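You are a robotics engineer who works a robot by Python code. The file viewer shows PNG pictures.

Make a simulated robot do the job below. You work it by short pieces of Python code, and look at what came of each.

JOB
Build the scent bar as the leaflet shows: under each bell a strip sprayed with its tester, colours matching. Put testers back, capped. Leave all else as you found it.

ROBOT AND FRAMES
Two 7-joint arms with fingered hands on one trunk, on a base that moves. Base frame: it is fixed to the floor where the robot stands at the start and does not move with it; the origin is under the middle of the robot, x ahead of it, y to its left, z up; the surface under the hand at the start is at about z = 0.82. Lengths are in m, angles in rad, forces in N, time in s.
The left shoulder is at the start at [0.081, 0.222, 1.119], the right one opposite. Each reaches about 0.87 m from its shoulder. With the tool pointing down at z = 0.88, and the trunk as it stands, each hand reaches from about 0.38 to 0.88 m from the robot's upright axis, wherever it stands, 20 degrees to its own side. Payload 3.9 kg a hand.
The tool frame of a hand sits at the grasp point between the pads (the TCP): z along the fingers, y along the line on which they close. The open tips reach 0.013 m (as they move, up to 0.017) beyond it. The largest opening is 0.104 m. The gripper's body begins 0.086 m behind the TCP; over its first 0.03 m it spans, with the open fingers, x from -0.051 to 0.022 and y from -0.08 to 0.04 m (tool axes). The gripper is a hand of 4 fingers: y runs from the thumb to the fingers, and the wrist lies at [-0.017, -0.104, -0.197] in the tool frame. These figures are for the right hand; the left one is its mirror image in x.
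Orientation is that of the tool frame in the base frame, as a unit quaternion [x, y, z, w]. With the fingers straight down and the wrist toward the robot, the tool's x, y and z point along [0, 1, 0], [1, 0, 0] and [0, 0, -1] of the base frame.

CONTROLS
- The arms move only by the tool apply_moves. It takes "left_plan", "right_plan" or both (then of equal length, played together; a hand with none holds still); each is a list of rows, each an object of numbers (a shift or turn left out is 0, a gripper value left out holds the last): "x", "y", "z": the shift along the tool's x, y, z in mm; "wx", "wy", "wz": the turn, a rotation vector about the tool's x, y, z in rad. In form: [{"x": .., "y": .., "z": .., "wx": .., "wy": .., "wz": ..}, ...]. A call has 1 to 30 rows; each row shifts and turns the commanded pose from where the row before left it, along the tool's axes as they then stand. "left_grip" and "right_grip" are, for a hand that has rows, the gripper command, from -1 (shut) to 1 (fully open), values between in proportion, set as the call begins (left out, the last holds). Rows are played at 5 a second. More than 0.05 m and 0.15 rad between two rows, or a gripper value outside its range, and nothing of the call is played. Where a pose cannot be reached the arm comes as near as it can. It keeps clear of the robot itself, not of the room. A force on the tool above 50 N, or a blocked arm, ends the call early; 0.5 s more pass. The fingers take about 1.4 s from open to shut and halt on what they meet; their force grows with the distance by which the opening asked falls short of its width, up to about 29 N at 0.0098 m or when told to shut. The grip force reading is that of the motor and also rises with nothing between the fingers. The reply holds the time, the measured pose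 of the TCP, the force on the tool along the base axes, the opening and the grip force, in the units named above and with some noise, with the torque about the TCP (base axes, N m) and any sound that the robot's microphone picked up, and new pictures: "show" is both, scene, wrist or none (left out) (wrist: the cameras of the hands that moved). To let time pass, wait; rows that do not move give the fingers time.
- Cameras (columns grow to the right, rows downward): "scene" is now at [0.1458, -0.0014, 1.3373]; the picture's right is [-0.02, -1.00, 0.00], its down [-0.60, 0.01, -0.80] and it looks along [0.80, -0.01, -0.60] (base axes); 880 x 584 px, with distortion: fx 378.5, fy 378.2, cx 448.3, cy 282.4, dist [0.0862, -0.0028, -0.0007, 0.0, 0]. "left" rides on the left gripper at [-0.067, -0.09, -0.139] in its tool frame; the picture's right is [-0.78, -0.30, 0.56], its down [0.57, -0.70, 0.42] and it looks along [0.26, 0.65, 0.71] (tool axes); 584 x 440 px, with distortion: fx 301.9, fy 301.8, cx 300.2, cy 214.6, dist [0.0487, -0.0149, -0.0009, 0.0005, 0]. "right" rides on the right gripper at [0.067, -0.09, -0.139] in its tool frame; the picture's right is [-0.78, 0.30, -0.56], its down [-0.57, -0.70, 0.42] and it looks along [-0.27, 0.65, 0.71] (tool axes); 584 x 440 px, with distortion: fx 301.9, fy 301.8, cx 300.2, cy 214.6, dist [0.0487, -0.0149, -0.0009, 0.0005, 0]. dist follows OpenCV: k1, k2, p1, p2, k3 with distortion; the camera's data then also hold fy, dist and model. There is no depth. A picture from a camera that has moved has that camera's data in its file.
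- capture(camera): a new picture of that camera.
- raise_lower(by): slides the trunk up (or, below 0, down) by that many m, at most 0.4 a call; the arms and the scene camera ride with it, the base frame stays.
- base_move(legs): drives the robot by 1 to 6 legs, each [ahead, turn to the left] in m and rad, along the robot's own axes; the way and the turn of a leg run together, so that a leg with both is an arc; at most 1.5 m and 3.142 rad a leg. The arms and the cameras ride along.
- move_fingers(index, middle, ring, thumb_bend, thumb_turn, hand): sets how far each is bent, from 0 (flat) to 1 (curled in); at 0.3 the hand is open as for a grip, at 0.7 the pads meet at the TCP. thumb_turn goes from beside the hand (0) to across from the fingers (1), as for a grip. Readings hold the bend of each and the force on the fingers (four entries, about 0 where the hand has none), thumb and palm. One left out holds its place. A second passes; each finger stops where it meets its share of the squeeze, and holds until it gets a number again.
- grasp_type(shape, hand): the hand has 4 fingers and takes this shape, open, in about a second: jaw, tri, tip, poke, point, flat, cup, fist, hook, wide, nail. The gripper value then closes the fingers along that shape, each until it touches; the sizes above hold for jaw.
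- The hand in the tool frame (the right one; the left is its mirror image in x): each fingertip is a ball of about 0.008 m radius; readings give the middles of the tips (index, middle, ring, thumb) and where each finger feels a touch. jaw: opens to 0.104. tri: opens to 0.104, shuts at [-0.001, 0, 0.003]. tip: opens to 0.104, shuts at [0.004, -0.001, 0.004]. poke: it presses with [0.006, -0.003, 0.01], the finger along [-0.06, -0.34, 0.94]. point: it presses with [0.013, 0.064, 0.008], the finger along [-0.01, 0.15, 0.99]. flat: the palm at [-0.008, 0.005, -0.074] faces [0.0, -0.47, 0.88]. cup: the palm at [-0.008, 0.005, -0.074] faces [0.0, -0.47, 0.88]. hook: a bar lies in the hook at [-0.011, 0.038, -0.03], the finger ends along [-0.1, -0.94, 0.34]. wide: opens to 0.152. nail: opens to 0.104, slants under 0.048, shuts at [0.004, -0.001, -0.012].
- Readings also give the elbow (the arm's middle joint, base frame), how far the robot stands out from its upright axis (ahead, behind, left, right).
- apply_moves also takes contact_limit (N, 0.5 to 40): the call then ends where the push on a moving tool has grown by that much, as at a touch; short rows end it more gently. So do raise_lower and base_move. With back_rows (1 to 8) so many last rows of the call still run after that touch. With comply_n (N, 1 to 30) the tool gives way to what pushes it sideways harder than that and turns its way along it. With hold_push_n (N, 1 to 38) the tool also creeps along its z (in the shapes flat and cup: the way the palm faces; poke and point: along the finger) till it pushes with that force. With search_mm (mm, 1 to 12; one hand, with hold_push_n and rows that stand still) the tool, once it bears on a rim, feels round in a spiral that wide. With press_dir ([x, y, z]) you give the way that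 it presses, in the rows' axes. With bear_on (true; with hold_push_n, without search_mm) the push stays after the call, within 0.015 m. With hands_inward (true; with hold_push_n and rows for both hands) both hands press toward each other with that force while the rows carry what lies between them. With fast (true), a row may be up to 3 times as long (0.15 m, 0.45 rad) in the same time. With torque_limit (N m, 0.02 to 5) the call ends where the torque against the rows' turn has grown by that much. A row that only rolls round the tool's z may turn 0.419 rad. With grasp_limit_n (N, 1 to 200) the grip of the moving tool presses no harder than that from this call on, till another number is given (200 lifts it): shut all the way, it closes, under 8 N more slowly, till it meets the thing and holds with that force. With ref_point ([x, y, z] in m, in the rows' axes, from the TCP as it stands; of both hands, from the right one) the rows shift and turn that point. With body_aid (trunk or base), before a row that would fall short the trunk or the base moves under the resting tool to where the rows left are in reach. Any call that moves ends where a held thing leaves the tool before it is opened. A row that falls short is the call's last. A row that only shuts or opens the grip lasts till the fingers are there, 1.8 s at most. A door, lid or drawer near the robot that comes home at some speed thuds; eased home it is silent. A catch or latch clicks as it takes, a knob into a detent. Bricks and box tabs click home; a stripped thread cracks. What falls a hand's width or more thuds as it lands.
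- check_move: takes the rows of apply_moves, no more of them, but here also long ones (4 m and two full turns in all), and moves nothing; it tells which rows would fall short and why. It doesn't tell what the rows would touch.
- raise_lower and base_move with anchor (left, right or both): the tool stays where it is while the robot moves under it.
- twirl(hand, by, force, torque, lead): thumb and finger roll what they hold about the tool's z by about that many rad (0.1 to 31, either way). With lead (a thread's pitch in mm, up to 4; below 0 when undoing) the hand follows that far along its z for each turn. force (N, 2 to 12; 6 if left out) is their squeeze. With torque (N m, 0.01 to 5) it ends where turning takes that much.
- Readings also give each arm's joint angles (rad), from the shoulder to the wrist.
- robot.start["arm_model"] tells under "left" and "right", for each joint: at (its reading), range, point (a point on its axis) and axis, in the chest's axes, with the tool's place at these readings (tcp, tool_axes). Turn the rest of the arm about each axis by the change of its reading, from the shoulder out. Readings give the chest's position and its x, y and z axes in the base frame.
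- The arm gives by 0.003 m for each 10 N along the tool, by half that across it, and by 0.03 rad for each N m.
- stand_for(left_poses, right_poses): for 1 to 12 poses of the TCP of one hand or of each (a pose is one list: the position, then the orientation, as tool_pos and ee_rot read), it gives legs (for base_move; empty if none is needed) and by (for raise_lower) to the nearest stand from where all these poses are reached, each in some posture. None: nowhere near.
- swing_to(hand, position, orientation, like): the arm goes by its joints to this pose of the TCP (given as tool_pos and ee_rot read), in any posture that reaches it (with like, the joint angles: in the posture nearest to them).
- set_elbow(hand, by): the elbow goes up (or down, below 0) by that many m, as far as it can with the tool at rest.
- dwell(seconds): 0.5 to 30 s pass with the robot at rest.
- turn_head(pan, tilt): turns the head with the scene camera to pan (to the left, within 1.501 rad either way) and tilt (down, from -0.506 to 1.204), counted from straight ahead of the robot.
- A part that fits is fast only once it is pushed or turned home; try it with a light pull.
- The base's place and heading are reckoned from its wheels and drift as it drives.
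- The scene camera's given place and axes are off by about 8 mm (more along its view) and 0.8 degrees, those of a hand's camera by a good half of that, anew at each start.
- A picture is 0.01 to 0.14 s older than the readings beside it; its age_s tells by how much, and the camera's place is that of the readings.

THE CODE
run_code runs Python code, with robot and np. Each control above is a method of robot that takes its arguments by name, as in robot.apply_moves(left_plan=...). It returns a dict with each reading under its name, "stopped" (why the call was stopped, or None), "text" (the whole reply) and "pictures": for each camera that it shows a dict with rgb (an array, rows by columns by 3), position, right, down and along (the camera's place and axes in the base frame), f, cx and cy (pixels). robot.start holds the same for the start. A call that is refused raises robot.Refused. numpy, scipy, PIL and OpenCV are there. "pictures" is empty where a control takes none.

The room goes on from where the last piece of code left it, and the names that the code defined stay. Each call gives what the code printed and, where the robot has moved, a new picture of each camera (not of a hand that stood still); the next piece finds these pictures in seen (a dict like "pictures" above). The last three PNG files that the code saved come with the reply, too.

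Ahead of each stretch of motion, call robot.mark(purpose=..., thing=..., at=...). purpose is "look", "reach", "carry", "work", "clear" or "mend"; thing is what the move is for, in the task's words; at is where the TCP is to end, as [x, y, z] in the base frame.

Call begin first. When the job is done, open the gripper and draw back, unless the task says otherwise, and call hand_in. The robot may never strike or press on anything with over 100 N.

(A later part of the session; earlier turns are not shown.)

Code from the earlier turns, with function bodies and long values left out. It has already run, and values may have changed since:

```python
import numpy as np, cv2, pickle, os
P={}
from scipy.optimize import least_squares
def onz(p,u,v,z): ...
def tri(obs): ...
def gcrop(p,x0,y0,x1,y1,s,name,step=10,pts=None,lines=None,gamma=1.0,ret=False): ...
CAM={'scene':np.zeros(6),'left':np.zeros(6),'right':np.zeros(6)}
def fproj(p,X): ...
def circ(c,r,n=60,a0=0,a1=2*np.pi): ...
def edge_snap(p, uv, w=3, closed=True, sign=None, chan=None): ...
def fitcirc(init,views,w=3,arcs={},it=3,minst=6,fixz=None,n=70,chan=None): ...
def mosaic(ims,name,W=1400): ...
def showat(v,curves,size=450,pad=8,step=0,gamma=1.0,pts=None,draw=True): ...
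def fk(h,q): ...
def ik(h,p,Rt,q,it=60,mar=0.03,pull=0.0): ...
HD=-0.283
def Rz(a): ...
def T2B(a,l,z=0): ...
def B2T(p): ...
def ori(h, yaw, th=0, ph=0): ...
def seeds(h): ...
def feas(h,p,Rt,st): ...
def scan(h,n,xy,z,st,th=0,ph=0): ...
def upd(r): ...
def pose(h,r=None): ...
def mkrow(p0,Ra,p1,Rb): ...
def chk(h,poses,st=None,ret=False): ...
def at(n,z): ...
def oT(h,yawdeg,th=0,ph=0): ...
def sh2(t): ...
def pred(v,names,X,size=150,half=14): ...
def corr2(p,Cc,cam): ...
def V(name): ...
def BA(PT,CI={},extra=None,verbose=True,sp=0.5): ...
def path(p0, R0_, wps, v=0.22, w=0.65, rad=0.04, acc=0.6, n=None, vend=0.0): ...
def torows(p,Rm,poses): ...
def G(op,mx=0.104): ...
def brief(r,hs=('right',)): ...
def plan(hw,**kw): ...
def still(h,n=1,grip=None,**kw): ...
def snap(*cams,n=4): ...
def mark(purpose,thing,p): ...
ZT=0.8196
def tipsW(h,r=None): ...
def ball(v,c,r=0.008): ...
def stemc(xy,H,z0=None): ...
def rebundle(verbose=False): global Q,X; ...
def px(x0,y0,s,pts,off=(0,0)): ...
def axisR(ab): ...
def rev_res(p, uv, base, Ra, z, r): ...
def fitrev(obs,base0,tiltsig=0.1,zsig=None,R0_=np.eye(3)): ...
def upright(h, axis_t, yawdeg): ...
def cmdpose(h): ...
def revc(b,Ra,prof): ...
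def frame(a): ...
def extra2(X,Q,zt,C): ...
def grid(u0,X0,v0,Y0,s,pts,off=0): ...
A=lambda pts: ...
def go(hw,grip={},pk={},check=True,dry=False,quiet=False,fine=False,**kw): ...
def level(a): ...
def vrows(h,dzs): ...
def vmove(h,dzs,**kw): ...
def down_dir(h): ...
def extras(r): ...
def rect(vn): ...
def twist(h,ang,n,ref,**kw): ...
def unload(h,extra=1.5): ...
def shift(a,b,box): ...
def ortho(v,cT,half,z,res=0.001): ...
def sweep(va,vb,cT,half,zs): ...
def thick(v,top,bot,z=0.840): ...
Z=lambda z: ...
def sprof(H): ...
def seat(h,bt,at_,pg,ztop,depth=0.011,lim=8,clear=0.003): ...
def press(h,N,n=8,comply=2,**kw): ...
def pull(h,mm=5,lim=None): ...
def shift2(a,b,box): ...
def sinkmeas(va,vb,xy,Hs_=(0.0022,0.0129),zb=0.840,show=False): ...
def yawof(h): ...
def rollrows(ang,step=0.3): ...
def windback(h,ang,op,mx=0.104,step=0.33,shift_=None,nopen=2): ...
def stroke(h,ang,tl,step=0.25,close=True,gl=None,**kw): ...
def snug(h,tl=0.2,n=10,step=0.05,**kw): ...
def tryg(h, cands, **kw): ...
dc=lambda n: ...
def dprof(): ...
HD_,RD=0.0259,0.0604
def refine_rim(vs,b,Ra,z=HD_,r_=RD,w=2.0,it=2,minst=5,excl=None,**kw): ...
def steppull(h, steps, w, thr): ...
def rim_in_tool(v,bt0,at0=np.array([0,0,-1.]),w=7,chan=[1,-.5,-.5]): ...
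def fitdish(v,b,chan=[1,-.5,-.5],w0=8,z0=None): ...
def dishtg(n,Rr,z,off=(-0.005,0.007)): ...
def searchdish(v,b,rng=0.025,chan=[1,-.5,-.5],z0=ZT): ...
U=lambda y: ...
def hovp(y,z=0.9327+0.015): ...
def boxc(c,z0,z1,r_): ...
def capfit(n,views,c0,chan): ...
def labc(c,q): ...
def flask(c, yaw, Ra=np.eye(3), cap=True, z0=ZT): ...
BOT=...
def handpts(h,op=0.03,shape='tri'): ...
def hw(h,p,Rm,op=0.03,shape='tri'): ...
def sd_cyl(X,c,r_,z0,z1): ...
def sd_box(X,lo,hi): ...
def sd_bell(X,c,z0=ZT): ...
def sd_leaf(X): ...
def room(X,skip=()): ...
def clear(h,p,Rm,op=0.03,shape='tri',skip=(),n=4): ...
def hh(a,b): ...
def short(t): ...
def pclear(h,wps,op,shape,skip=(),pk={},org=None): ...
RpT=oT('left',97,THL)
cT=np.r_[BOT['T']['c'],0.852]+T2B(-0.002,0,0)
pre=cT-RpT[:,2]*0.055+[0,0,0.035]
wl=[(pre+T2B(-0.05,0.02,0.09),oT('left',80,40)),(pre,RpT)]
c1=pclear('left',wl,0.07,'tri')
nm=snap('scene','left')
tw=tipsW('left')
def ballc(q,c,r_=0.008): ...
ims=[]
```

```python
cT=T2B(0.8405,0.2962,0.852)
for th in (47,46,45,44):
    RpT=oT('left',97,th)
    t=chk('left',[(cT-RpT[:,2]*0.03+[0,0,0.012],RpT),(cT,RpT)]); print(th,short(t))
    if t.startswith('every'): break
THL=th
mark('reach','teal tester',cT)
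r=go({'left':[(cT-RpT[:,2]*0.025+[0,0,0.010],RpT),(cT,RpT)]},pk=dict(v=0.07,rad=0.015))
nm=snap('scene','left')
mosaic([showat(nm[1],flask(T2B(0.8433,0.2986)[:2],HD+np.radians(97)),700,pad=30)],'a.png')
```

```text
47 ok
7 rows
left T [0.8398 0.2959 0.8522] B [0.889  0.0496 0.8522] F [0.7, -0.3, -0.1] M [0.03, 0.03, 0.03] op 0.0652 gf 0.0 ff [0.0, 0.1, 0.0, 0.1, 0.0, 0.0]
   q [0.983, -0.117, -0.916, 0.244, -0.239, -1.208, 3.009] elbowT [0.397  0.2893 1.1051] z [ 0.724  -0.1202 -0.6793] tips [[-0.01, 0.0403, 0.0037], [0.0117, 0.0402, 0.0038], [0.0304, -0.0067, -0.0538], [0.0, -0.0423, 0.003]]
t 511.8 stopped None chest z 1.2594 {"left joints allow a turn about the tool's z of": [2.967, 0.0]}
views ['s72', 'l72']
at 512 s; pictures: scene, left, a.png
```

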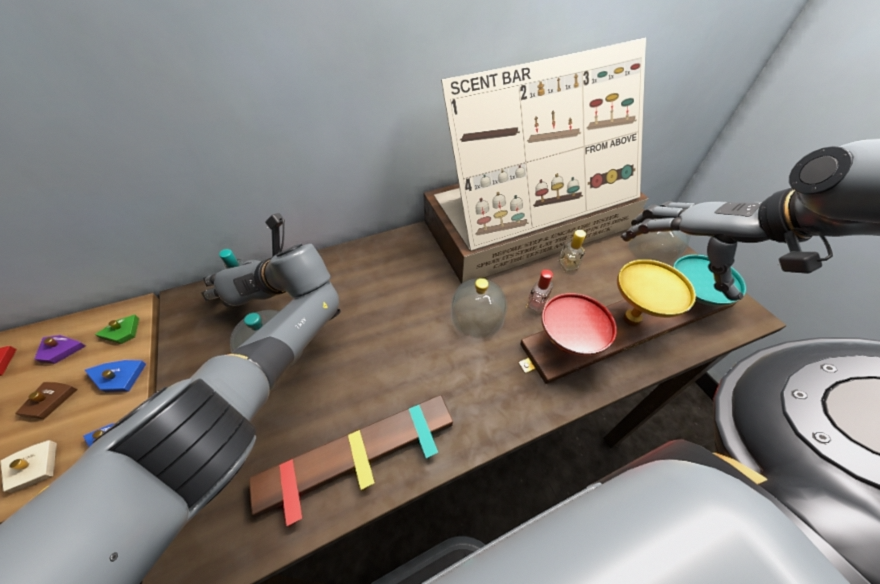

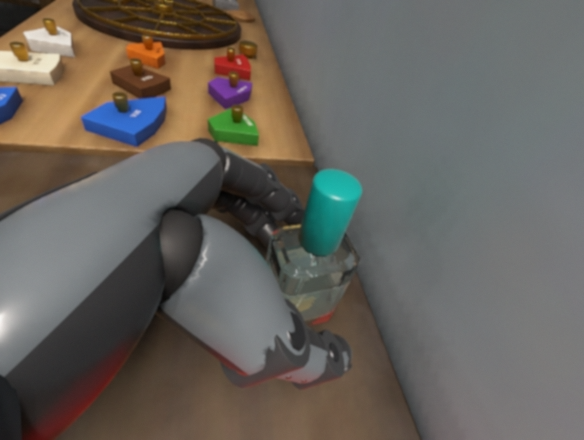

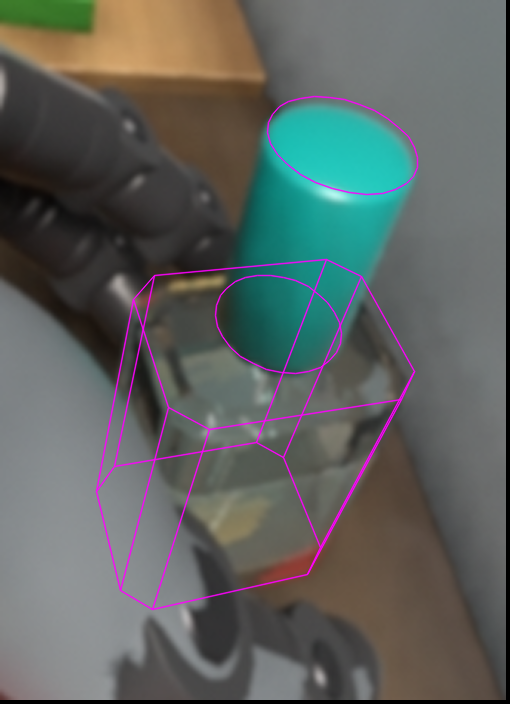

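```python
r=still('left',2,grip=-1,grasp_limit_n=24)
nm=snap('scene','left')
```

```text
left T [0.8396 0.2957 0.8519] B [0.8888 0.0495 0.8519] F [0.9, 0.1, 0.6] M [0.02, 0.03, 0.03] op 0.0238 gf 24.3 ff [13.1, 11.2, 0.1, 0.0, 24.2, 0.0]
   q [0.983, -0.117, -0.915, 0.244, -0.239, -1.208, 3.007] elbowT [0.397  0.2893 1.1051] z [ 0.7222 -0.12   -0.6812] tips [[-0.0099, 0.019, 0.0036], [0.0114, 0.019, 0.0041], [0.0301, -0.0066, -0.0608], [0.0001, -0.023, 0.0027]]
t 514.3 stopped None chest z 1.2594 {'left_mean force': [0.19, -0.02, 0.26], 'left_touch': [[-0.0093, 0.0146, 0.0042], [0.011, 0.0142, 0.0036], None, [0.0003, -0.0172, 0.0034]], 'right_mean force': [0.01, 0.09, 0.06], "left joints allow a turn about the tool's z of": [2.967, 0.0]}
views ['s73', 'l73']
at 514 s; pictures: scene, left
```

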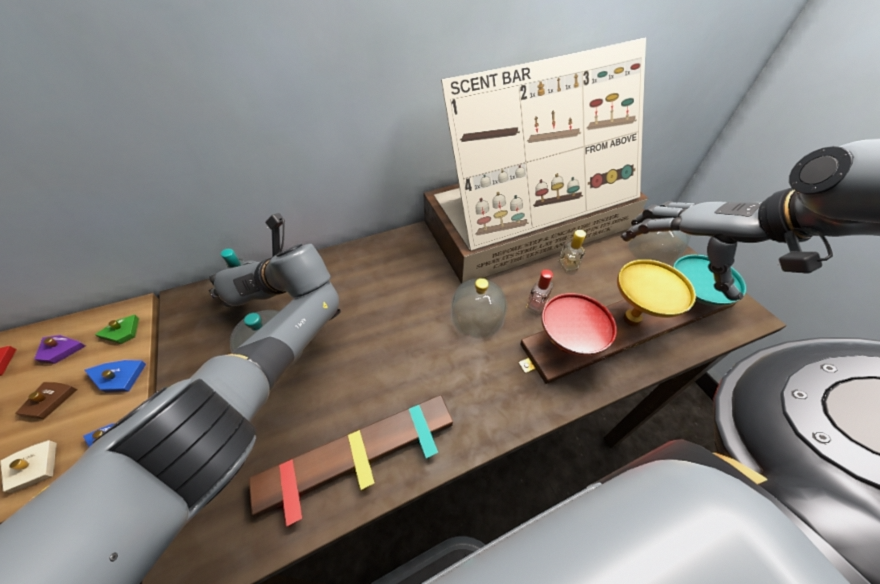

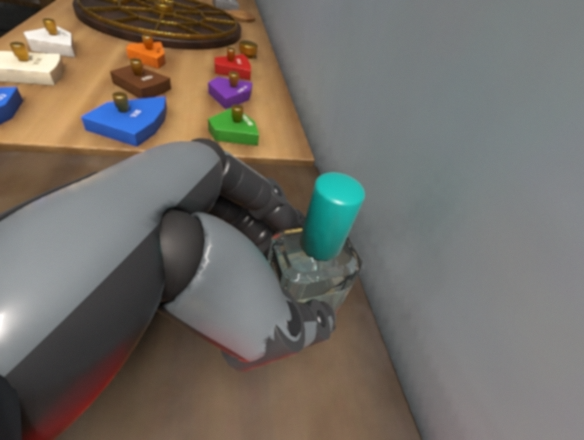

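```python
PICKT=pose('left'); 
WA,WL=0.575,0.11
YL=-20
Rw=Rz(np.radians(YL-97))@PICKT[1]
pw=T2B(WA,WL,PICKT[0][2])
def Ly(y): return Rz(np.radians(y-97))@PICKT[1]
wl=[(PICKT[0]+T2B(-0.005,-0.005,0.05),Ly(95)),(T2B(0.77,0.21,0.955),Ly(60)),(T2B(0.63,0.115,0.95),Ly(-5)),(pw+[0,0,0.05],Rw),(pw+[0,0,0.008],Rw)]
print(pclear('left',wl,0.032,'tri',('botT','table')))
sb=T2B(0.565,-0.04,1.0); Rsb=oT('right',-20,15)
wr=[(T2B(0.55,-0.28,1.02),oT('right',10,5)),(sb,Rsb)]
print(pclear('right',wr,0.05,'tri'))
pl_=path(*pose('left'),wl,n=25); pr_=path(*pose('right'),wr,n=25)
print([hh(('left',*a,0.032,'tri'),('right',*b,0.05,'tri'))[0] for a,b in zip(pl_,pr_)])
print([round(min((d-0.025).min() for k,d in room(np.array([B2T(a[0]+[0,0,dz]) for dz in (-0.008,0.02,0.045)]),('botT','table')).items())*1000) for a in pl_])
go({'left':wl,'right':wr},dry=True,pk=dict(v=0.18))
```

```text
[('bellT', 21), ('wall', 43), ('rack', 85), ('bellY', 150)]
[('dishY', 48), ('bellY', 67), ('dishR', 84), ('botR', 85)]
[506, 496, 479, 462, 447, 434, 423, 410, 398, 381, 361, 337, 315, 293, 271, 250, 229, 208, 189, 176, 166, 164, 167, 171, 173]
[31, 34, 44, 55, 66, 71, 70, 71, 69, 66, 64, 63, 64, 67, 71, 76, 82, 90, 97, 101, 104, 105, 102, 99, 98]
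DRY 20 every row is in reach
at 514 s; pictures: scene
```

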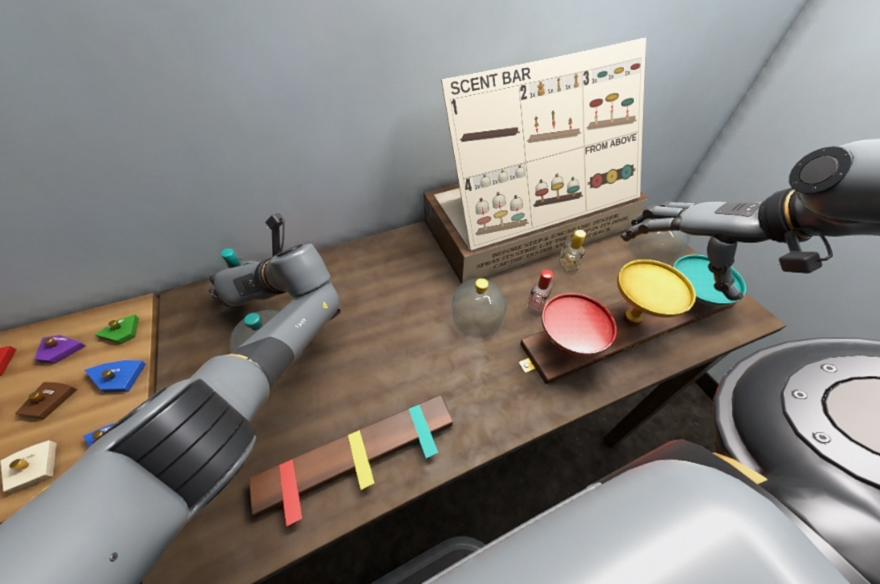

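```python
sb=T2B(0.565,0.03,0.98); Rsb=oT('right',-35,15)
wr=[(T2B(0.555,-0.26,1.02),oT('right',10,5)),(sb,Rsb)]
pl_=path(*pose('left'),wl,n=25); pr_=path(*pose('right'),wr,n=25)
m=min(hh(('left',*a,0.032,'tri'),('right',*b,0.05,'tri'))[0] for a,b in zip(pl_,pr_)); print(m); assert m>60
mark('reach','teal tester cap',sb)
r=upd(robot.grasp_type(shape='tri',hand='right'))
mark('carry','teal tester',pw)
r=go({'left':wl,'right':wr},grip={'right':G(0.046)},pk=dict(v=0.18))
r=vmove('left',[-3,-2,-2,-1.5,-1.5,-1.5,-1.5],contact_limit=3)
nm=snap('scene','left','right')
```

```text
89
20 rows
left T [0.5751 0.1095 0.8596] B [ 0.5828 -0.0554  0.8596] F [-0.1, 0.0, -2.8] M [-0.01, 0.0, -0.01] op 0.0235 gf 23.6 ff [12.7, 10.8, 0.1, 0.1, 23.7, 0.0]
   q [0.66, 0.822, -1.349, 1.812, 0.543, -0.225, 1.414] elbowT [0.3392 0.558  1.103 ] z [-0.4295 -0.5921 -0.6819] tips [[-0.0091, 0.0198, 0.0033], [0.0116, 0.0182, 0.0042], [0.0302, -0.0055, -0.0634], [-0.0009, -0.0226, 0.0033]]
right T [0.5653 0.0291 0.9811] B [ 0.5509 -0.1299  0.9811] F [0.6, 0.2, -0.5] M [0.01, -0.02, -0.03] op 0.0453 gf 0.1 ff [0.0, 0.1, 0.0, 0.0, 0.0, 0.0]
   q [0.456, 0.974, -0.955, 2.417, 0.215, -1.689, 1.958] elbowT [ 0.2925 -0.2759  1.1113] z [ 0.2001  0.1605 -0.9665] tips [[0.0101, 0.0309, 0.0039], [-0.0108, 0.0315, 0.0045], [-0.0306, -0.0066, -0.0542], [-0.0001, -0.033, 0.0028]]
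t 520.1 stopped None chest z 1.2577 {'left_touch': [[-0.0095, 0.0146, 0.0034], [0.011, 0.0141, 0.0035], None, [-0.0011, -0.0173, 0.0027]], "left joints allow a turn about the tool's z of": [2.094, -2.618], "right joints allow a turn about the tool's z of": [0.873, -1.571]}
left T [0.5744 0.109  0.8523] B [ 0.582  -0.0557  0.8523] F [0.8, 0.3, 1.0] M [-0.07, 0.0, 0.01] op 0.0235 gf 24.1 ff [12.8, 11.0, 0.1, 0.0, 23.9, 0.0]
   q [0.649, 0.808, -1.349, 1.789, 0.539, -0.215, 1.405] elbowT [0.3379 0.5573 1.0951] z [-0.4295 -0.5921 -0.6819] tips [[-0.0091, 0.0198, 0.0033], [0.0116, 0.0182, 0.0042], [0.0302, -0.0055, -0.0634], [0.0008, -0.0226, 0.0033]]
t 521.9 stopped stopped in row 6 (left hand): the force on the tool changed by as much as was asked; the commanded pose now lies on the row's line, as far along as the tool got chest z 1.2577 {'left_touch': [[-0.0092, 0.0155, 0.0038], [0.0114, 0.0138, 0.0044], None, [-0.0001, -0.0169, 0.0031]], "left joints allow a turn about the tool's z of": [1.92, -2.618], 'stopped in row 6 (left hand)': "the force on the tool changed by as much as was asked; the commanded pose now lies on the row's line, as far along as the tool got"}
views ['s74', 'l74', 'r74']
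at 522 s; pictures: scene, right, left
```

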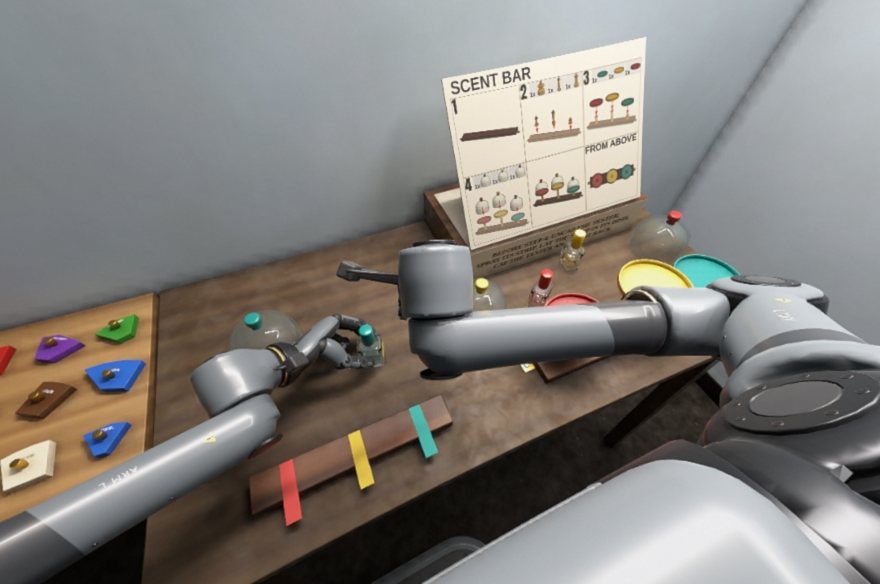

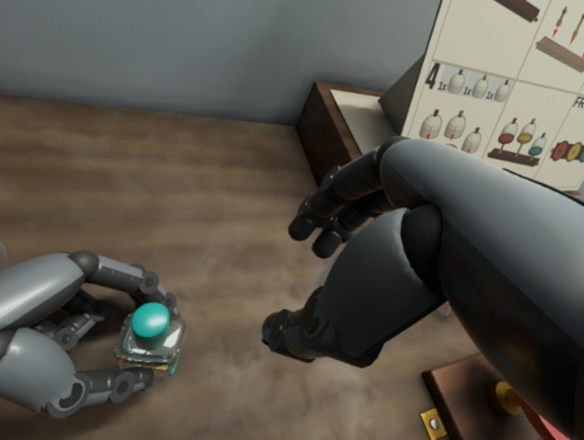

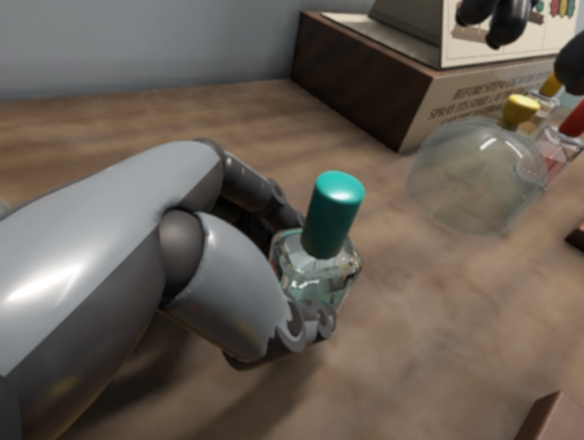

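```python
def capcentre(v,X0,r_=0.0105,w=4):
    q=fitcirc([*X0,r_],[v],w=w,n=60,fixz=X0[2]); return q
X,res=tri([(V('r74'),151,321),(V('s74'),366,330),(V('l74'),339.5,186)]); print(X,B2T(X),res)
for v,u,w in [('r74',151,321),('s74',366,330),('l74',339.5,186)]:
    X0=onz(V(v),u,w,0.920); q=capcentre(v,X0,w=2.5); print(v,X0,q['init'],B2T(q['init'][:3]))
q=capcentre('r74',onz(V('r74'),151,321,0.92),w=2.5)['init']
ims=[showat(v,flask(q[:2],HD+np.radians(YL)),450,pad=15) for v in ('r74','s74','l74')]
mosaic(ims,'a.png')
CAPP=q[:2].copy()
pl,Rl=pose('left')
for yr in (-50,-40,-30):
  for tr in (10,20):
    Rr=oT('right',yr,tr); tg=np.r_[CAPP,0.907]
    print(yr,tr,hh(('left',pl,Rl,0.032,'tri'),('right',tg,Rr,0.045,'tri')),short(chk('right',[(tg+[0,0,0.04],Rr),(tg,Rr)])))
```

```text
[ 0.5797 -0.059   0.9188] [0.5731 0.1052 0.9188] [array([-0.7, -3.7]), array([-0.2,  0.5]), array([3.8, 2.1])]
r74 [ 0.577  -0.0586  0.92  ] [ 0.5786 -0.0587  0.92    0.0104] [0.572  0.1052 0.92  ]
s74 [ 0.5796 -0.0595  0.92  ] [ 0.5817 -0.0589  0.92    0.0103] [0.575  0.1059 0.92  ]
l74 [ 0.5811 -0.0573  0.92  ] [ 0.581  -0.0579  0.92    0.0104] [0.5741 0.1066 0.92  ]
-50 10 (6, 64, 58) ok
-50 20 (11, 33, 40) ok
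-40 10 (12, 64, 63) ok
-40 20 (14, 34, 40) ok
-30 10 (10, 4, 9) ok
-30 20 (11, 4, 9) ok
at 522 s; pictures: scene, a.png
```

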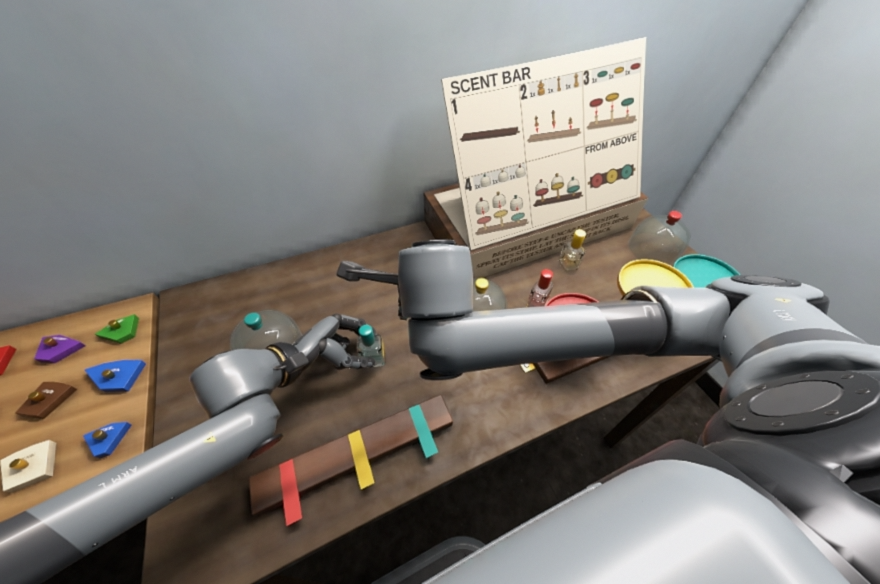

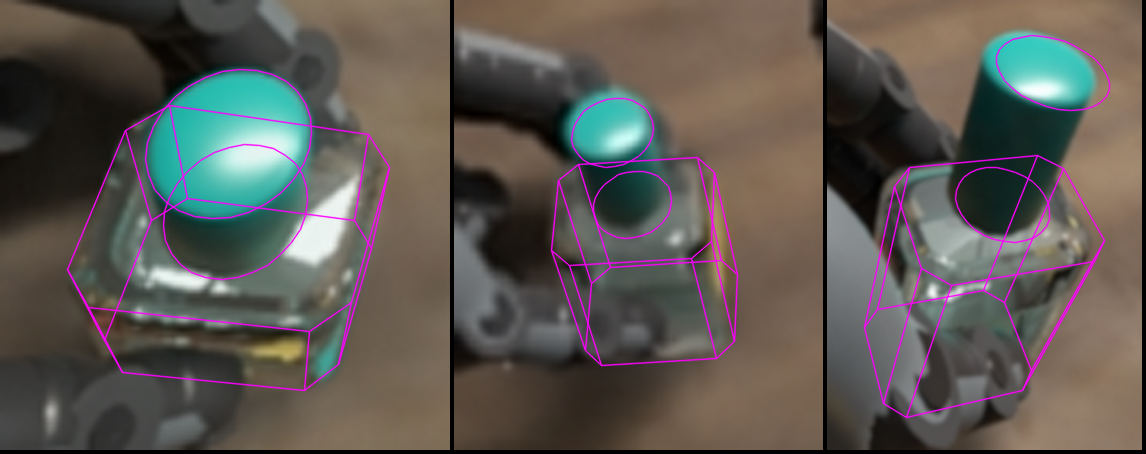

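```python
CAPP=np.array([0.5792,-0.0587])
Rc_=oT('right',-40,15); GC=np.array([-0.001,0,0.0035])
tg=np.r_[CAPP,0.904]-Rc_@GC
mark('reach','teal tester cap',tg)
w=[(tg+T2B(-0.004,-0.012,0.04),Rc_),(tg,Rc_)]
print([hh(('left',pl,Rl,0.032,'tri'),('right',*b,0.045,'tri'))[0] for b in path(*pose('right'),w,n=10)])
r=go({'right':w},pk=dict(v=0.1,rad=0.02))
nm=snap('scene','left','right')
p,Rm=pose('right'); print(p-tg)
ims=[showat(v,flask(CAPP,HD+np.radians(YL))+[ballc(V(v),t) for t in tipsW('right')[[0,1,3]]],650,pad=15) for v in nm[1:]]
mosaic(ims,'a.png')
```

```text
[112, 103, 91, 72, 54, 39, 27, 20, 16, 15]
7 rows
right T [0.5727 0.1058 0.908 ] B [ 0.5795 -0.0583  0.908 ] F [0.1, 0.3, -0.5] M [-0.03, -0.03, -0.01] op 0.0453 gf 0.0 ff [0.1, 0.0, 0.1, 0.0, 0.1, 0.0]
   q [0.539, 0.661, -1.187, 2.115, 0.045, -1.744, 2.114] elbowT [ 0.3283 -0.2018  1.0606] z [ 0.214   0.1416 -0.9665] tips [[0.0101, 0.0309, 0.0039], [-0.0108, 0.0315, 0.0045], [-0.0306, -0.0066, -0.0542], [-0.0001, -0.033, 0.0028]]
t 523.6 stopped None chest z 1.2572 {'left_touch': [[-0.0089, 0.0145, 0.0046], [0.0109, 0.014, 0.0046], None, [0.0007, -0.0162, 0.0026]], "right joints allow a turn about the tool's z of": [0.698, -6.109]}
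views ['s75', 'l75', 'r75']
[0.0003 0.0004 0.0004]
at 524 s; pictures: scene, right, a.png
```

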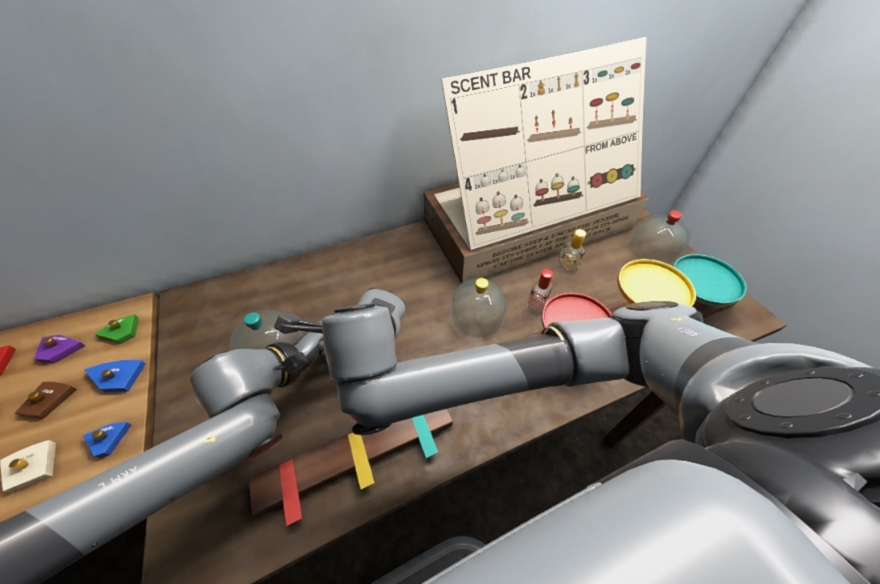

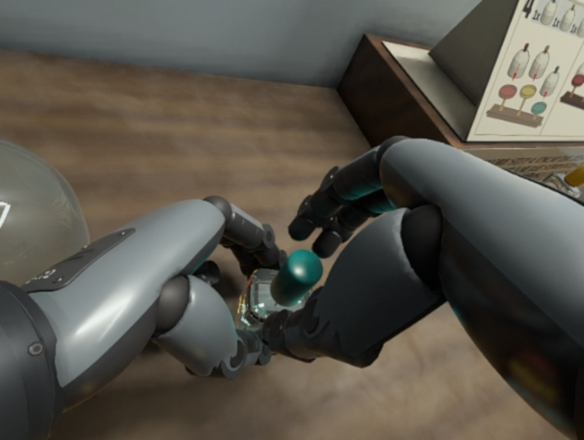

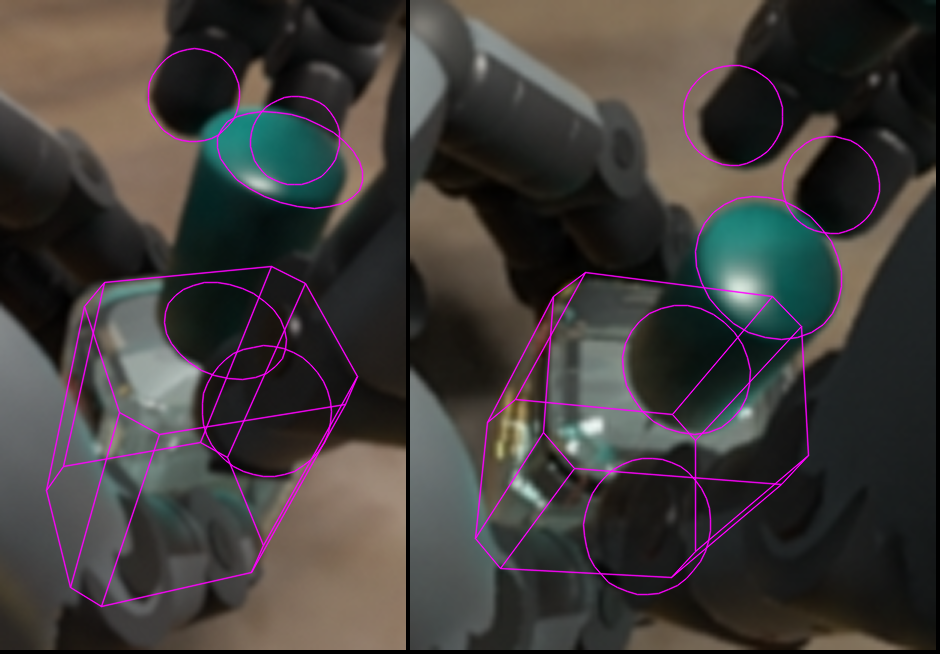

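```python
r=still('right',2,grip=-1,grasp_limit_n=20)
CAPPOSE=pose('right'); LHOLD=pose('left'); print(r['left_ft_force'])
nm=snap('right','left')
mark('work','teal tester cap',CAPPOSE[0]+[0,0,0.045])
r=vmove('right',[1.5,2,2,2,3,3,4,4],contact_limit=5)
brief(r,['left']); extras(r)
nm=snap('left','right')
```

```text
right T [0.5724 0.1058 0.9083] B [ 0.5792 -0.0583  0.9083] F [-1.9, 0.3, -0.4] M [-0.03, 0.03, -0.03] op 0.0115 gf 14.2 ff [6.9, 7.1, 0.1, 0.0, 13.1, 0.0]
   q [0.539, 0.661, -1.187, 2.117, 0.045, -1.744, 2.114] elbowT [ 0.3283 -0.2018  1.0606] z [ 0.214   0.1416 -0.9665] tips [[0.0086, 0.0152, 0.0044], [-0.0106, 0.0118, 0.004], [-0.0298, -0.0067, -0.0614], [0.0009, -0.0163, 0.0026]]
t 525.7 stopped None chest z 1.2572 {'left_mean force': [-0.12, -0.25, 0.7], 'left_touch': [[-0.0087, 0.0149, 0.0044], [0.0109, 0.0137, 0.0046], None, [0.0001, -0.0171, 0.0016]], 'right_mean force': [-0.21, 0.08, 0.14], 'right_touch': [[0.0045, 0.0098, 0.0022], [-0.0077, 0.0089, 0.0064], None, [0.0004, -0.0109, 0.002]], "right joints allow a turn about the tool's z of": [0.698, -6.109], 'heard': 'pop'}
[0.9, -0.8, -0.2]
views ['r76', 'l76']
right T [0.5719 0.1045 0.9294] B [ 0.5783 -0.0593  0.9294] F [0.0, -0.4, 0.0] M [-0.04, -0.04, -0.01] op 0.0115 gf 14.5 ff [7.2, 6.4, 0.1, 0.0, 12.9, 0.1]
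   q [0.56, 0.668, -1.162, 2.159, 0.079, -1.787, 2.101] elbowT [ 0.3342 -0.202   1.0657] z [ 0.214   0.1416 -0.9665] tips [[0.0086, 0.0152, 0.0044], [-0.0106, 0.0118, 0.004], [-0.0296, -0.0061, -0.0645], [0.0009, -0.0163, 0.0026]]
t 527.7 stopped None chest z 1.2583 {'left_touch': [[-0.0094, 0.0143, 0.0038], [0.0111, 0.0139, 0.0042], None, [0.0003, -0.0172, 0.0022]], 'right_touch': [[0.0046, 0.0099, 0.0029], [-0.0069, 0.0088, 0.0065], None, [-0.0001, -0.0092, 0.0032]], "right joints allow a turn about the tool's z of": [0.349, -5.585]}
left T [0.5746 0.1091 0.8523] B [ 0.5822 -0.0557  0.8523] F [-0.2, 0.3, 1.0] M [0.0, 0.01, 0.02] op 0.0232 gf 24.0 ff [12.9, 11.2, 0.1, 0.0, 24.1, 0.1]
   q [0.649, 0.806, -1.349, 1.787, 0.539, -0.213, 1.405] elbowT [0.3369 0.5584 1.0993] z [-0.4295 -0.5921 -0.6819] tips [[-0.0091, 0.0198, 0.0033], [0.0116, 0.0182, 0.0042], [0.0302, -0.0055, -0.0634], [0.0008, -0.0226, 0.0033]]
t 527.7 stopped None chest z 1.2583 {'left_touch': [[-0.0094, 0.0143, 0.0038], [0.0111, 0.0139, 0.0042], None, [0.0003, -0.0172, 0.0022]], 'right_touch': [[0.0046, 0.0099, 0.0029], [-0.0069, 0.0088, 0.0065], None, [-0.0001, -0.0092, 0.0032]], "right joints allow a turn about the tool's z of": [0.349, -5.585]}
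[]
views ['l77', 'r77']
at 528 s; pictures: scene, right
```

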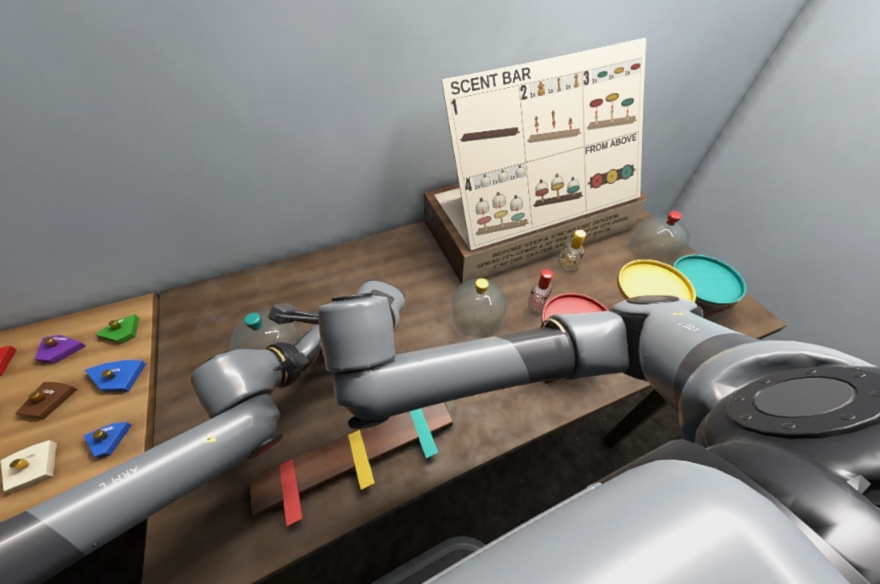

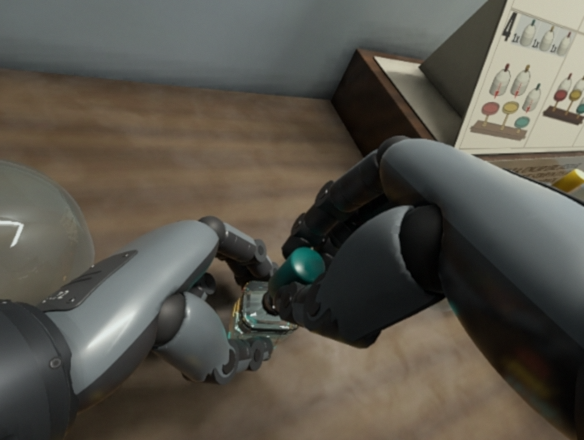

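```python
ims=[gcrop(P[v],250,80,420,330,3.2,None,10,ret=True,gamma=0.7) for v in ('l75','l76','l77')]
mosaic(ims,'a.png',1700)
ims=[gcrop(P[v],220,220,350,350,4,None,10,ret=True,gamma=0.6) for v in ('r75','r76','r77')]
mosaic(ims,'b.png',1700)
```

```text
at 528 s; pictures: a.png, b.png
```

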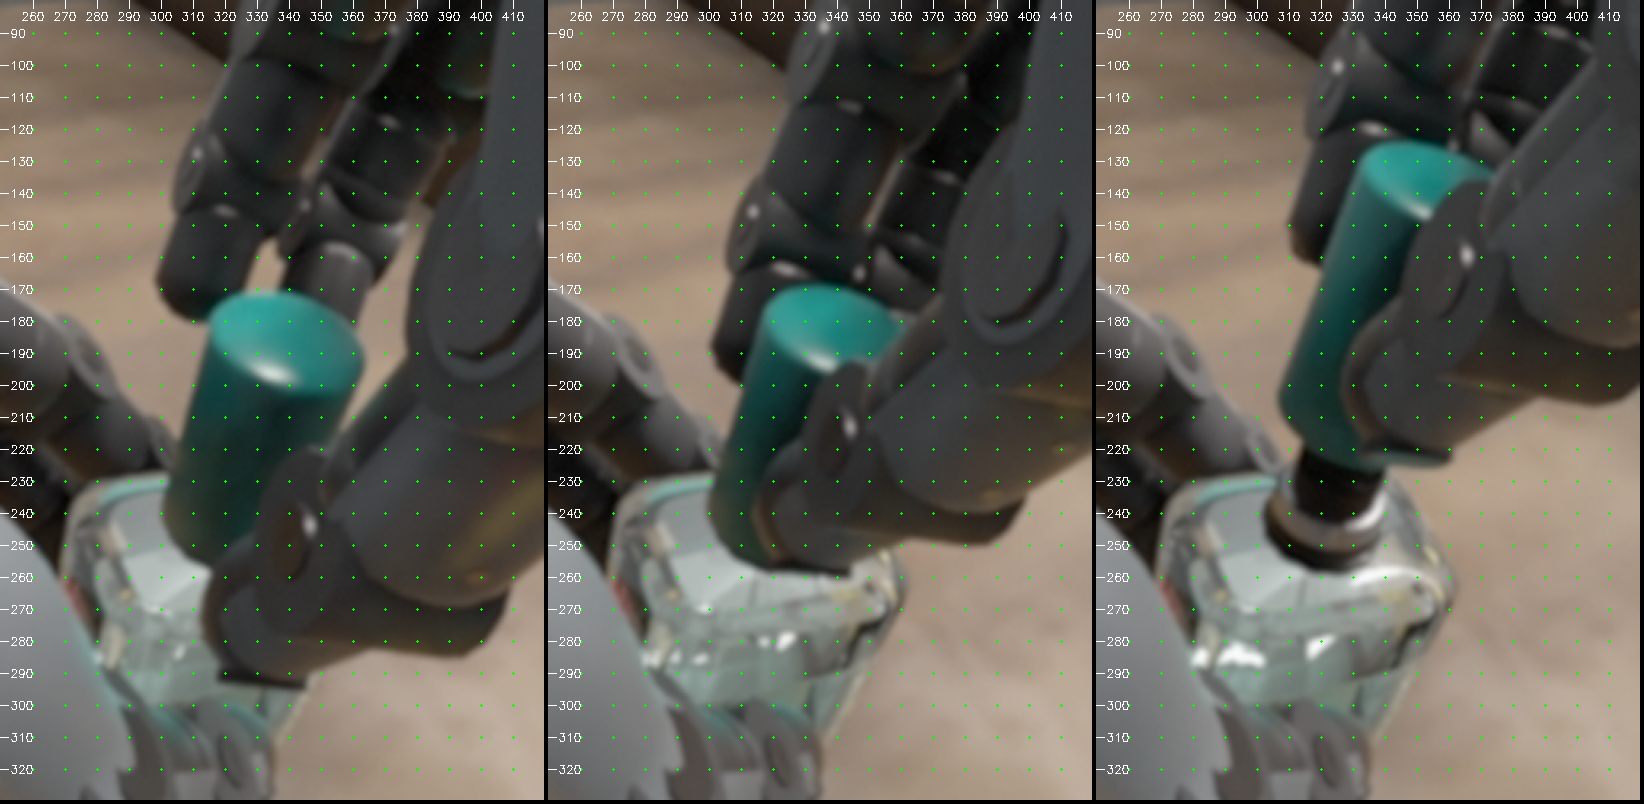

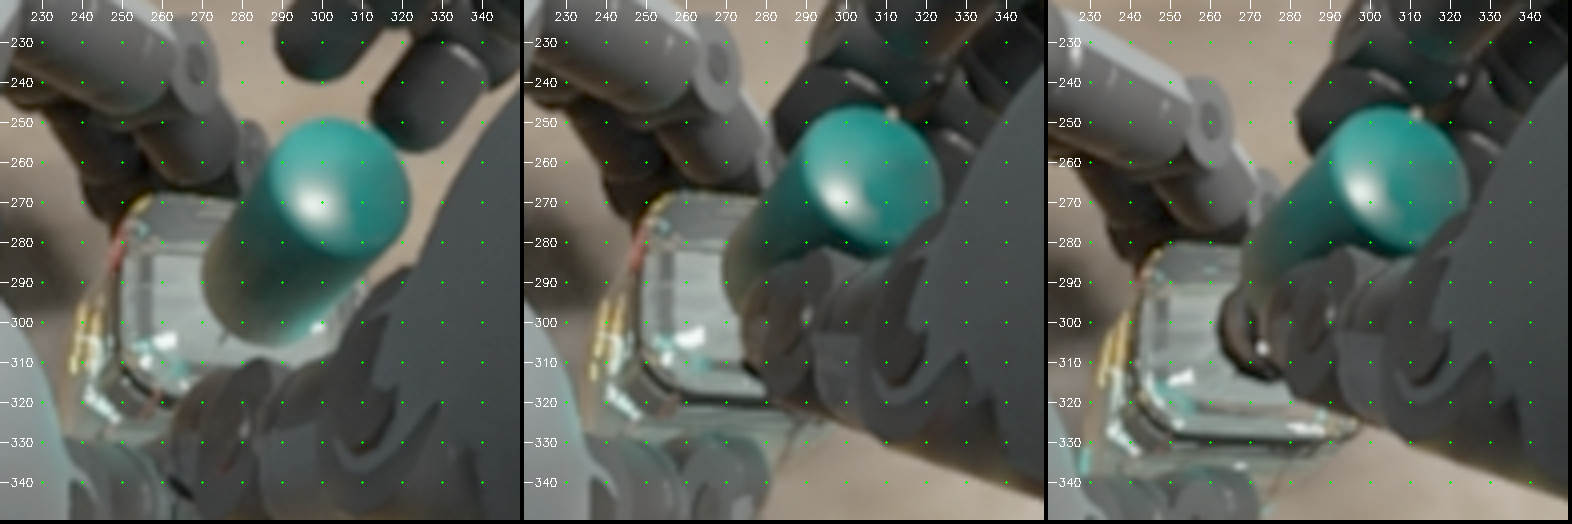

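```python
CL=0.0374
def capmodel(q,b,ax,r_=0.0105,L=CL):
    # visible outline: top circle, two side lines, near half of the bottom circle
    Ra=frame(ax); d=b-q['position']; s=np.cross(ax,d); s/=np.linalg.norm(s); f=np.cross(s,ax)
    D=d@f; al=np.arcsin(r_/abs(D)); 
    t=np.linspace(0.1,0.9,14)[:,None]*L
    sides=[b+t*ax+r_*(sg*np.cos(al)*s-np.sin(al)*f*np.sign(D)) for sg in (1,-1)]
    th=np.linspace(0.25,np.pi-0.25,20)[:,None]
    bot=b+r_*(np.cos(th)*s-np.sin(th)*f*np.sign(D))
    top=b+L*ax+(r_-0.0002)*(np.cos(th)*s+np.sin(th)*f*np.sign(D))
    return [top,sides[0],sides[1],bot]
CHAN={'T':[-1,.6,.4],'R':[1,-.5,-.5],'Y':[.5,.5,-1]}
def capedges(v,b,ax,k,w=3,q=None,minst=2.5):
    q=q or V(v); out=[]
    for c in capmodel(q,b,ax):
        uv=fproj(q,c); e,st=edge_snap(P[v],uv,w,chan=CHAN[k]); out.append((e,st>minst))
    return out
def fitcap(views,b,ax,k,use=None,it=3,w=4,tiltsig=0.15,zsig=None,Q={}):
    b=np.array(b,float); ax=np.array(ax,float)/np.linalg.norm(ax); b0=b.copy(); ax0=ax.copy()
    for n_ in range(it):
        E={v:capedges(v,b,ax,k,w if n_==0 else 2,Q.get(v)) for v in views}
        def f(x):
            a=frame(ax0)@np.array([x[3],x[4],1]); a/=np.linalg.norm(a); r=[]
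            for v in views:
                q=Q.get(v) or V(v)
                for i,(c,(e,ok)) in enumerate(zip(capmodel(q,x[:3],a),E[v])):
                    if use and i not in use[v]: continue
                    uv=fproj(q,c); t=np.gradient(uv,axis=0); nn=np.c_[t[:,1],-t[:,0]]; nn/=np.linalg.norm(nn,axis=1)[:,None]
                    r.append((((e-uv)*nn).sum(1))[ok]/0.5)
            r.append(x[3:]/tiltsig); r.append((x[:3]-b0)/0.005)
            if zsig: r.append([(x[2]-b0[2])/zsig])
            return np.concatenate(r)
        a0=frame(ax0).T@ax
        s=least_squares(f,np.r_[b,a0[:2]/a0[2]],loss='cauchy',x_scale=0.01); b=s.x[:3]; ax=frame(ax0)@np.array([s.x[3],s.x[4],1]); ax/=np.linalg.norm(ax)
    pts={v:np.vstack([e[ok] for i,(e,ok) in enumerate(E[v]) if not use or i in use[v]]) for v in views}
    return b,ax,pts
up=np.array([0,0,1.])
# reference: the cap upright on the bottle, in each camera by itself
bR,_,pR=fitcap(['r75'],np.r_[CAPP,0.8826],up,'T',tiltsig=1e-4,zsig=1e-5); print('right',bR)
bL,aL,pL=fitcap(['l74'],np.r_[0.581,-0.0579,0.8826],up,'T',tiltsig=1e-4,zsig=1e-5); print('left',bL,aL)
bL2,aL2,_=fitcap(['l74'],bL,up,'T'); print('left free',bL2,aL2)
def Vs(v,d): q=V(v); q['position']=q['position']+d; return q
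dL=bR-bL
b,ax,pts=fitcap(['r77','l77'],bR+[-0.0009,-0.001,0.0211],up+T2B(0.05,-0.04,0),'T',Q={'l77':Vs('l77',dL)},use={'r77':[0,1,2],'l77':[0,1,2,3]})
p,Rm=pose('right'); print(b,ax,'tool',Rm.T@(b-p),Rm.T@ax)
ims=[showat(q,capmodel(q,b_,a_),420,pad=10,pts=p_,gamma=0.6) for q,b_,a_,p_ in ((V('r75'),bR,up,pR['r75']),(V('l74'),bL,up,pL['l74']),(V('r77'),b,ax,pts['r77']),(Vs('l77',dL),b,ax,pts['l77']))]
mosaic(ims,'a.png',1700)
```

```text
right [ 0.5785 -0.0589  0.8826]
left [ 0.5809 -0.0579  0.8826] [0. 0. 1.]
left free [ 0.5816 -0.0599  0.8811] [ 0.0017 -0.0083  1.    ]
[ 0.5807 -0.0606  0.9041] [-0.0473  0.0197  0.9987] tool [-0.0053  0.0023  0.0248] [ 0.2289 -0.0414 -0.9726]
at 528 s; pictures: a.png
```

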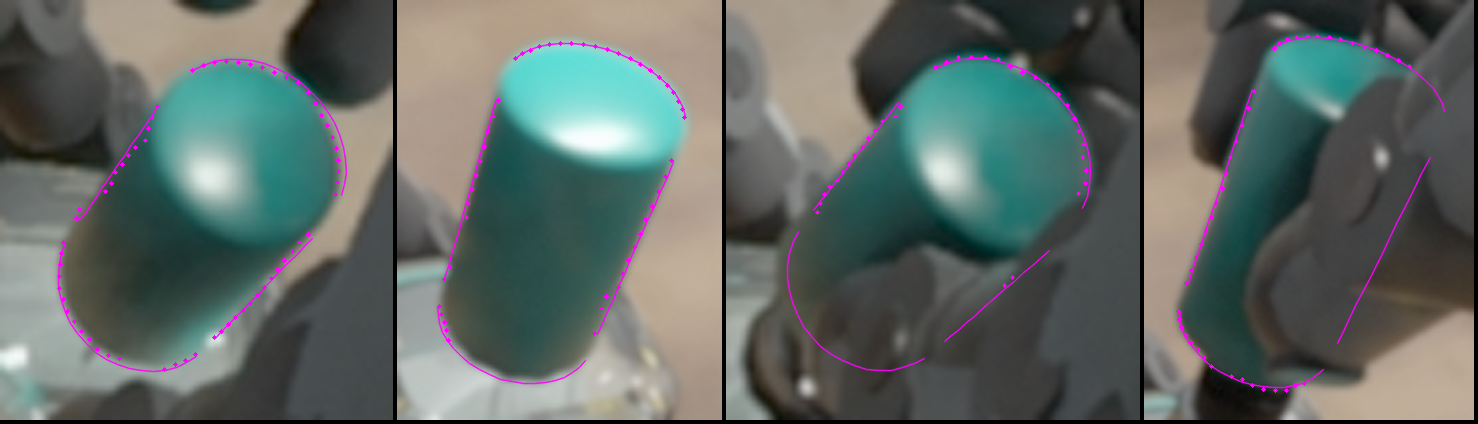

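```python
capmodel.__defaults__=(0.0102,CL)
p,Rm=pose('right'); Rm=CAPPOSE[1]
bt=np.array([-0.0062,0.001,0.0245])
PARK=T2B(0.525,0.015,ZT)
Rk=Rz(np.radians(60))@Rm
tg=PARK-Rk@bt
w=[(p+[0,0,0.032],Rm),(T2B(0.54,0.04,0.955),Rz(np.radians(35))@Rm),(tg+[0,0,0.05],Rk),(tg+[0,0,0.006],Rk)]
print(pclear('right',w,0.02,'tri',('table',)),min(hh(('left',*LHOLD,0.032,'tri'),('right',*b,0.02,'tri'))[0] for b in path(*pose('right'),w,n=30)))
mark('carry','teal tester cap',tg)
r=go({'right':w},pk=dict(v=0.13,rad=0.015))
r=vmove('right',[-2,-1.5,-1.5,-1.5,-1.5,-1.5],contact_limit=2.5)
nm=snap('scene','left','right')
gcrop(P[nm[1]],270,150,390,290,7,'a.png',10,gamma=0.6)
```

```text
[('bellY', 39), ('rack', 47), ('dishR', 78), ('box', 124)] 30
12 rows
right T [0.5223 0.0147 0.8511] B [ 0.5056 -0.1317  0.8511] F [0.2, 0.2, -0.4] M [-0.01, -0.03, 0.01] op 0.0118 gf 20.2 ff [10.9, 11.0, 0.1, 0.1, 19.0, 0.1]
   q [0.3, 1.304, -1.105, 2.22, 0.325, -0.555, 1.183] elbowT [ 0.2385 -0.3311  1.1701] z [-0.0186  0.2617 -0.965 ] tips [[0.0086, 0.0152, 0.0044], [-0.0106, 0.0118, 0.004], [-0.0296, -0.0061, -0.0645], [-0.001, -0.0143, 0.0031]]
t 530.5 stopped None chest z 1.2579 {'left_touch': [[-0.0087, 0.0147, 0.0039], [0.0111, 0.0139, 0.0042], None, [0.0003, -0.0174, 0.0019]], 'right_touch': [[0.0056, 0.0113, 0.0039], [-0.0075, 0.0084, 0.0072], None, [-0.0004, -0.0085, 0.0037]], "right joints allow a turn about the tool's z of": [2.094, -0.524]}
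right T [0.5245 0.015  0.8437] B [ 0.5078 -0.1321  0.8437] F [0.3, -0.2, 0.6] M [-0.01, 0.01, 0.03] op 0.0118 gf 20.1 ff [11.2, 10.6, 0.0, 0.0, 18.9, 0.1]
   q [0.297, 1.283, -1.107, 2.197, 0.314, -0.55, 1.178] elbowT [ 0.236  -0.3252  1.1621] z [-0.0181  0.259  -0.9657] tips [[0.0086, 0.0152, 0.0044], [-0.0106, 0.0118, 0.004], [-0.0296, -0.0061, -0.0645], [-0.0003, -0.0145, 0.003]]
t 532.4 stopped stopped in row 6 (right hand): the force on the tool changed by as much as was asked; the commanded pose now lies on the row's line, as far along as the tool got chest z 1.2579 {'left_touch': [[-0.0091, 0.0156, 0.0037], [0.011, 0.0138, 0.0039], None, [0.0002, -0.0173, 0.0024]], 'right_touch': [[0.0049, 0.0106, 0.0031], [-0.0072, 0.0085, 0.0069], None, [0.0005, -0.0088, 0.0034]], "right joints allow a turn about the tool's z of": [2.094, -0.524], 'stopped in row 6 (right hand)': "the force on the tool changed by as much as was asked; the commanded pose now lies on the row's line, as far along as the tool got"}
views ['s78', 'l78', 'r78']
at 532 s; pictures: scene, right, a.png
```

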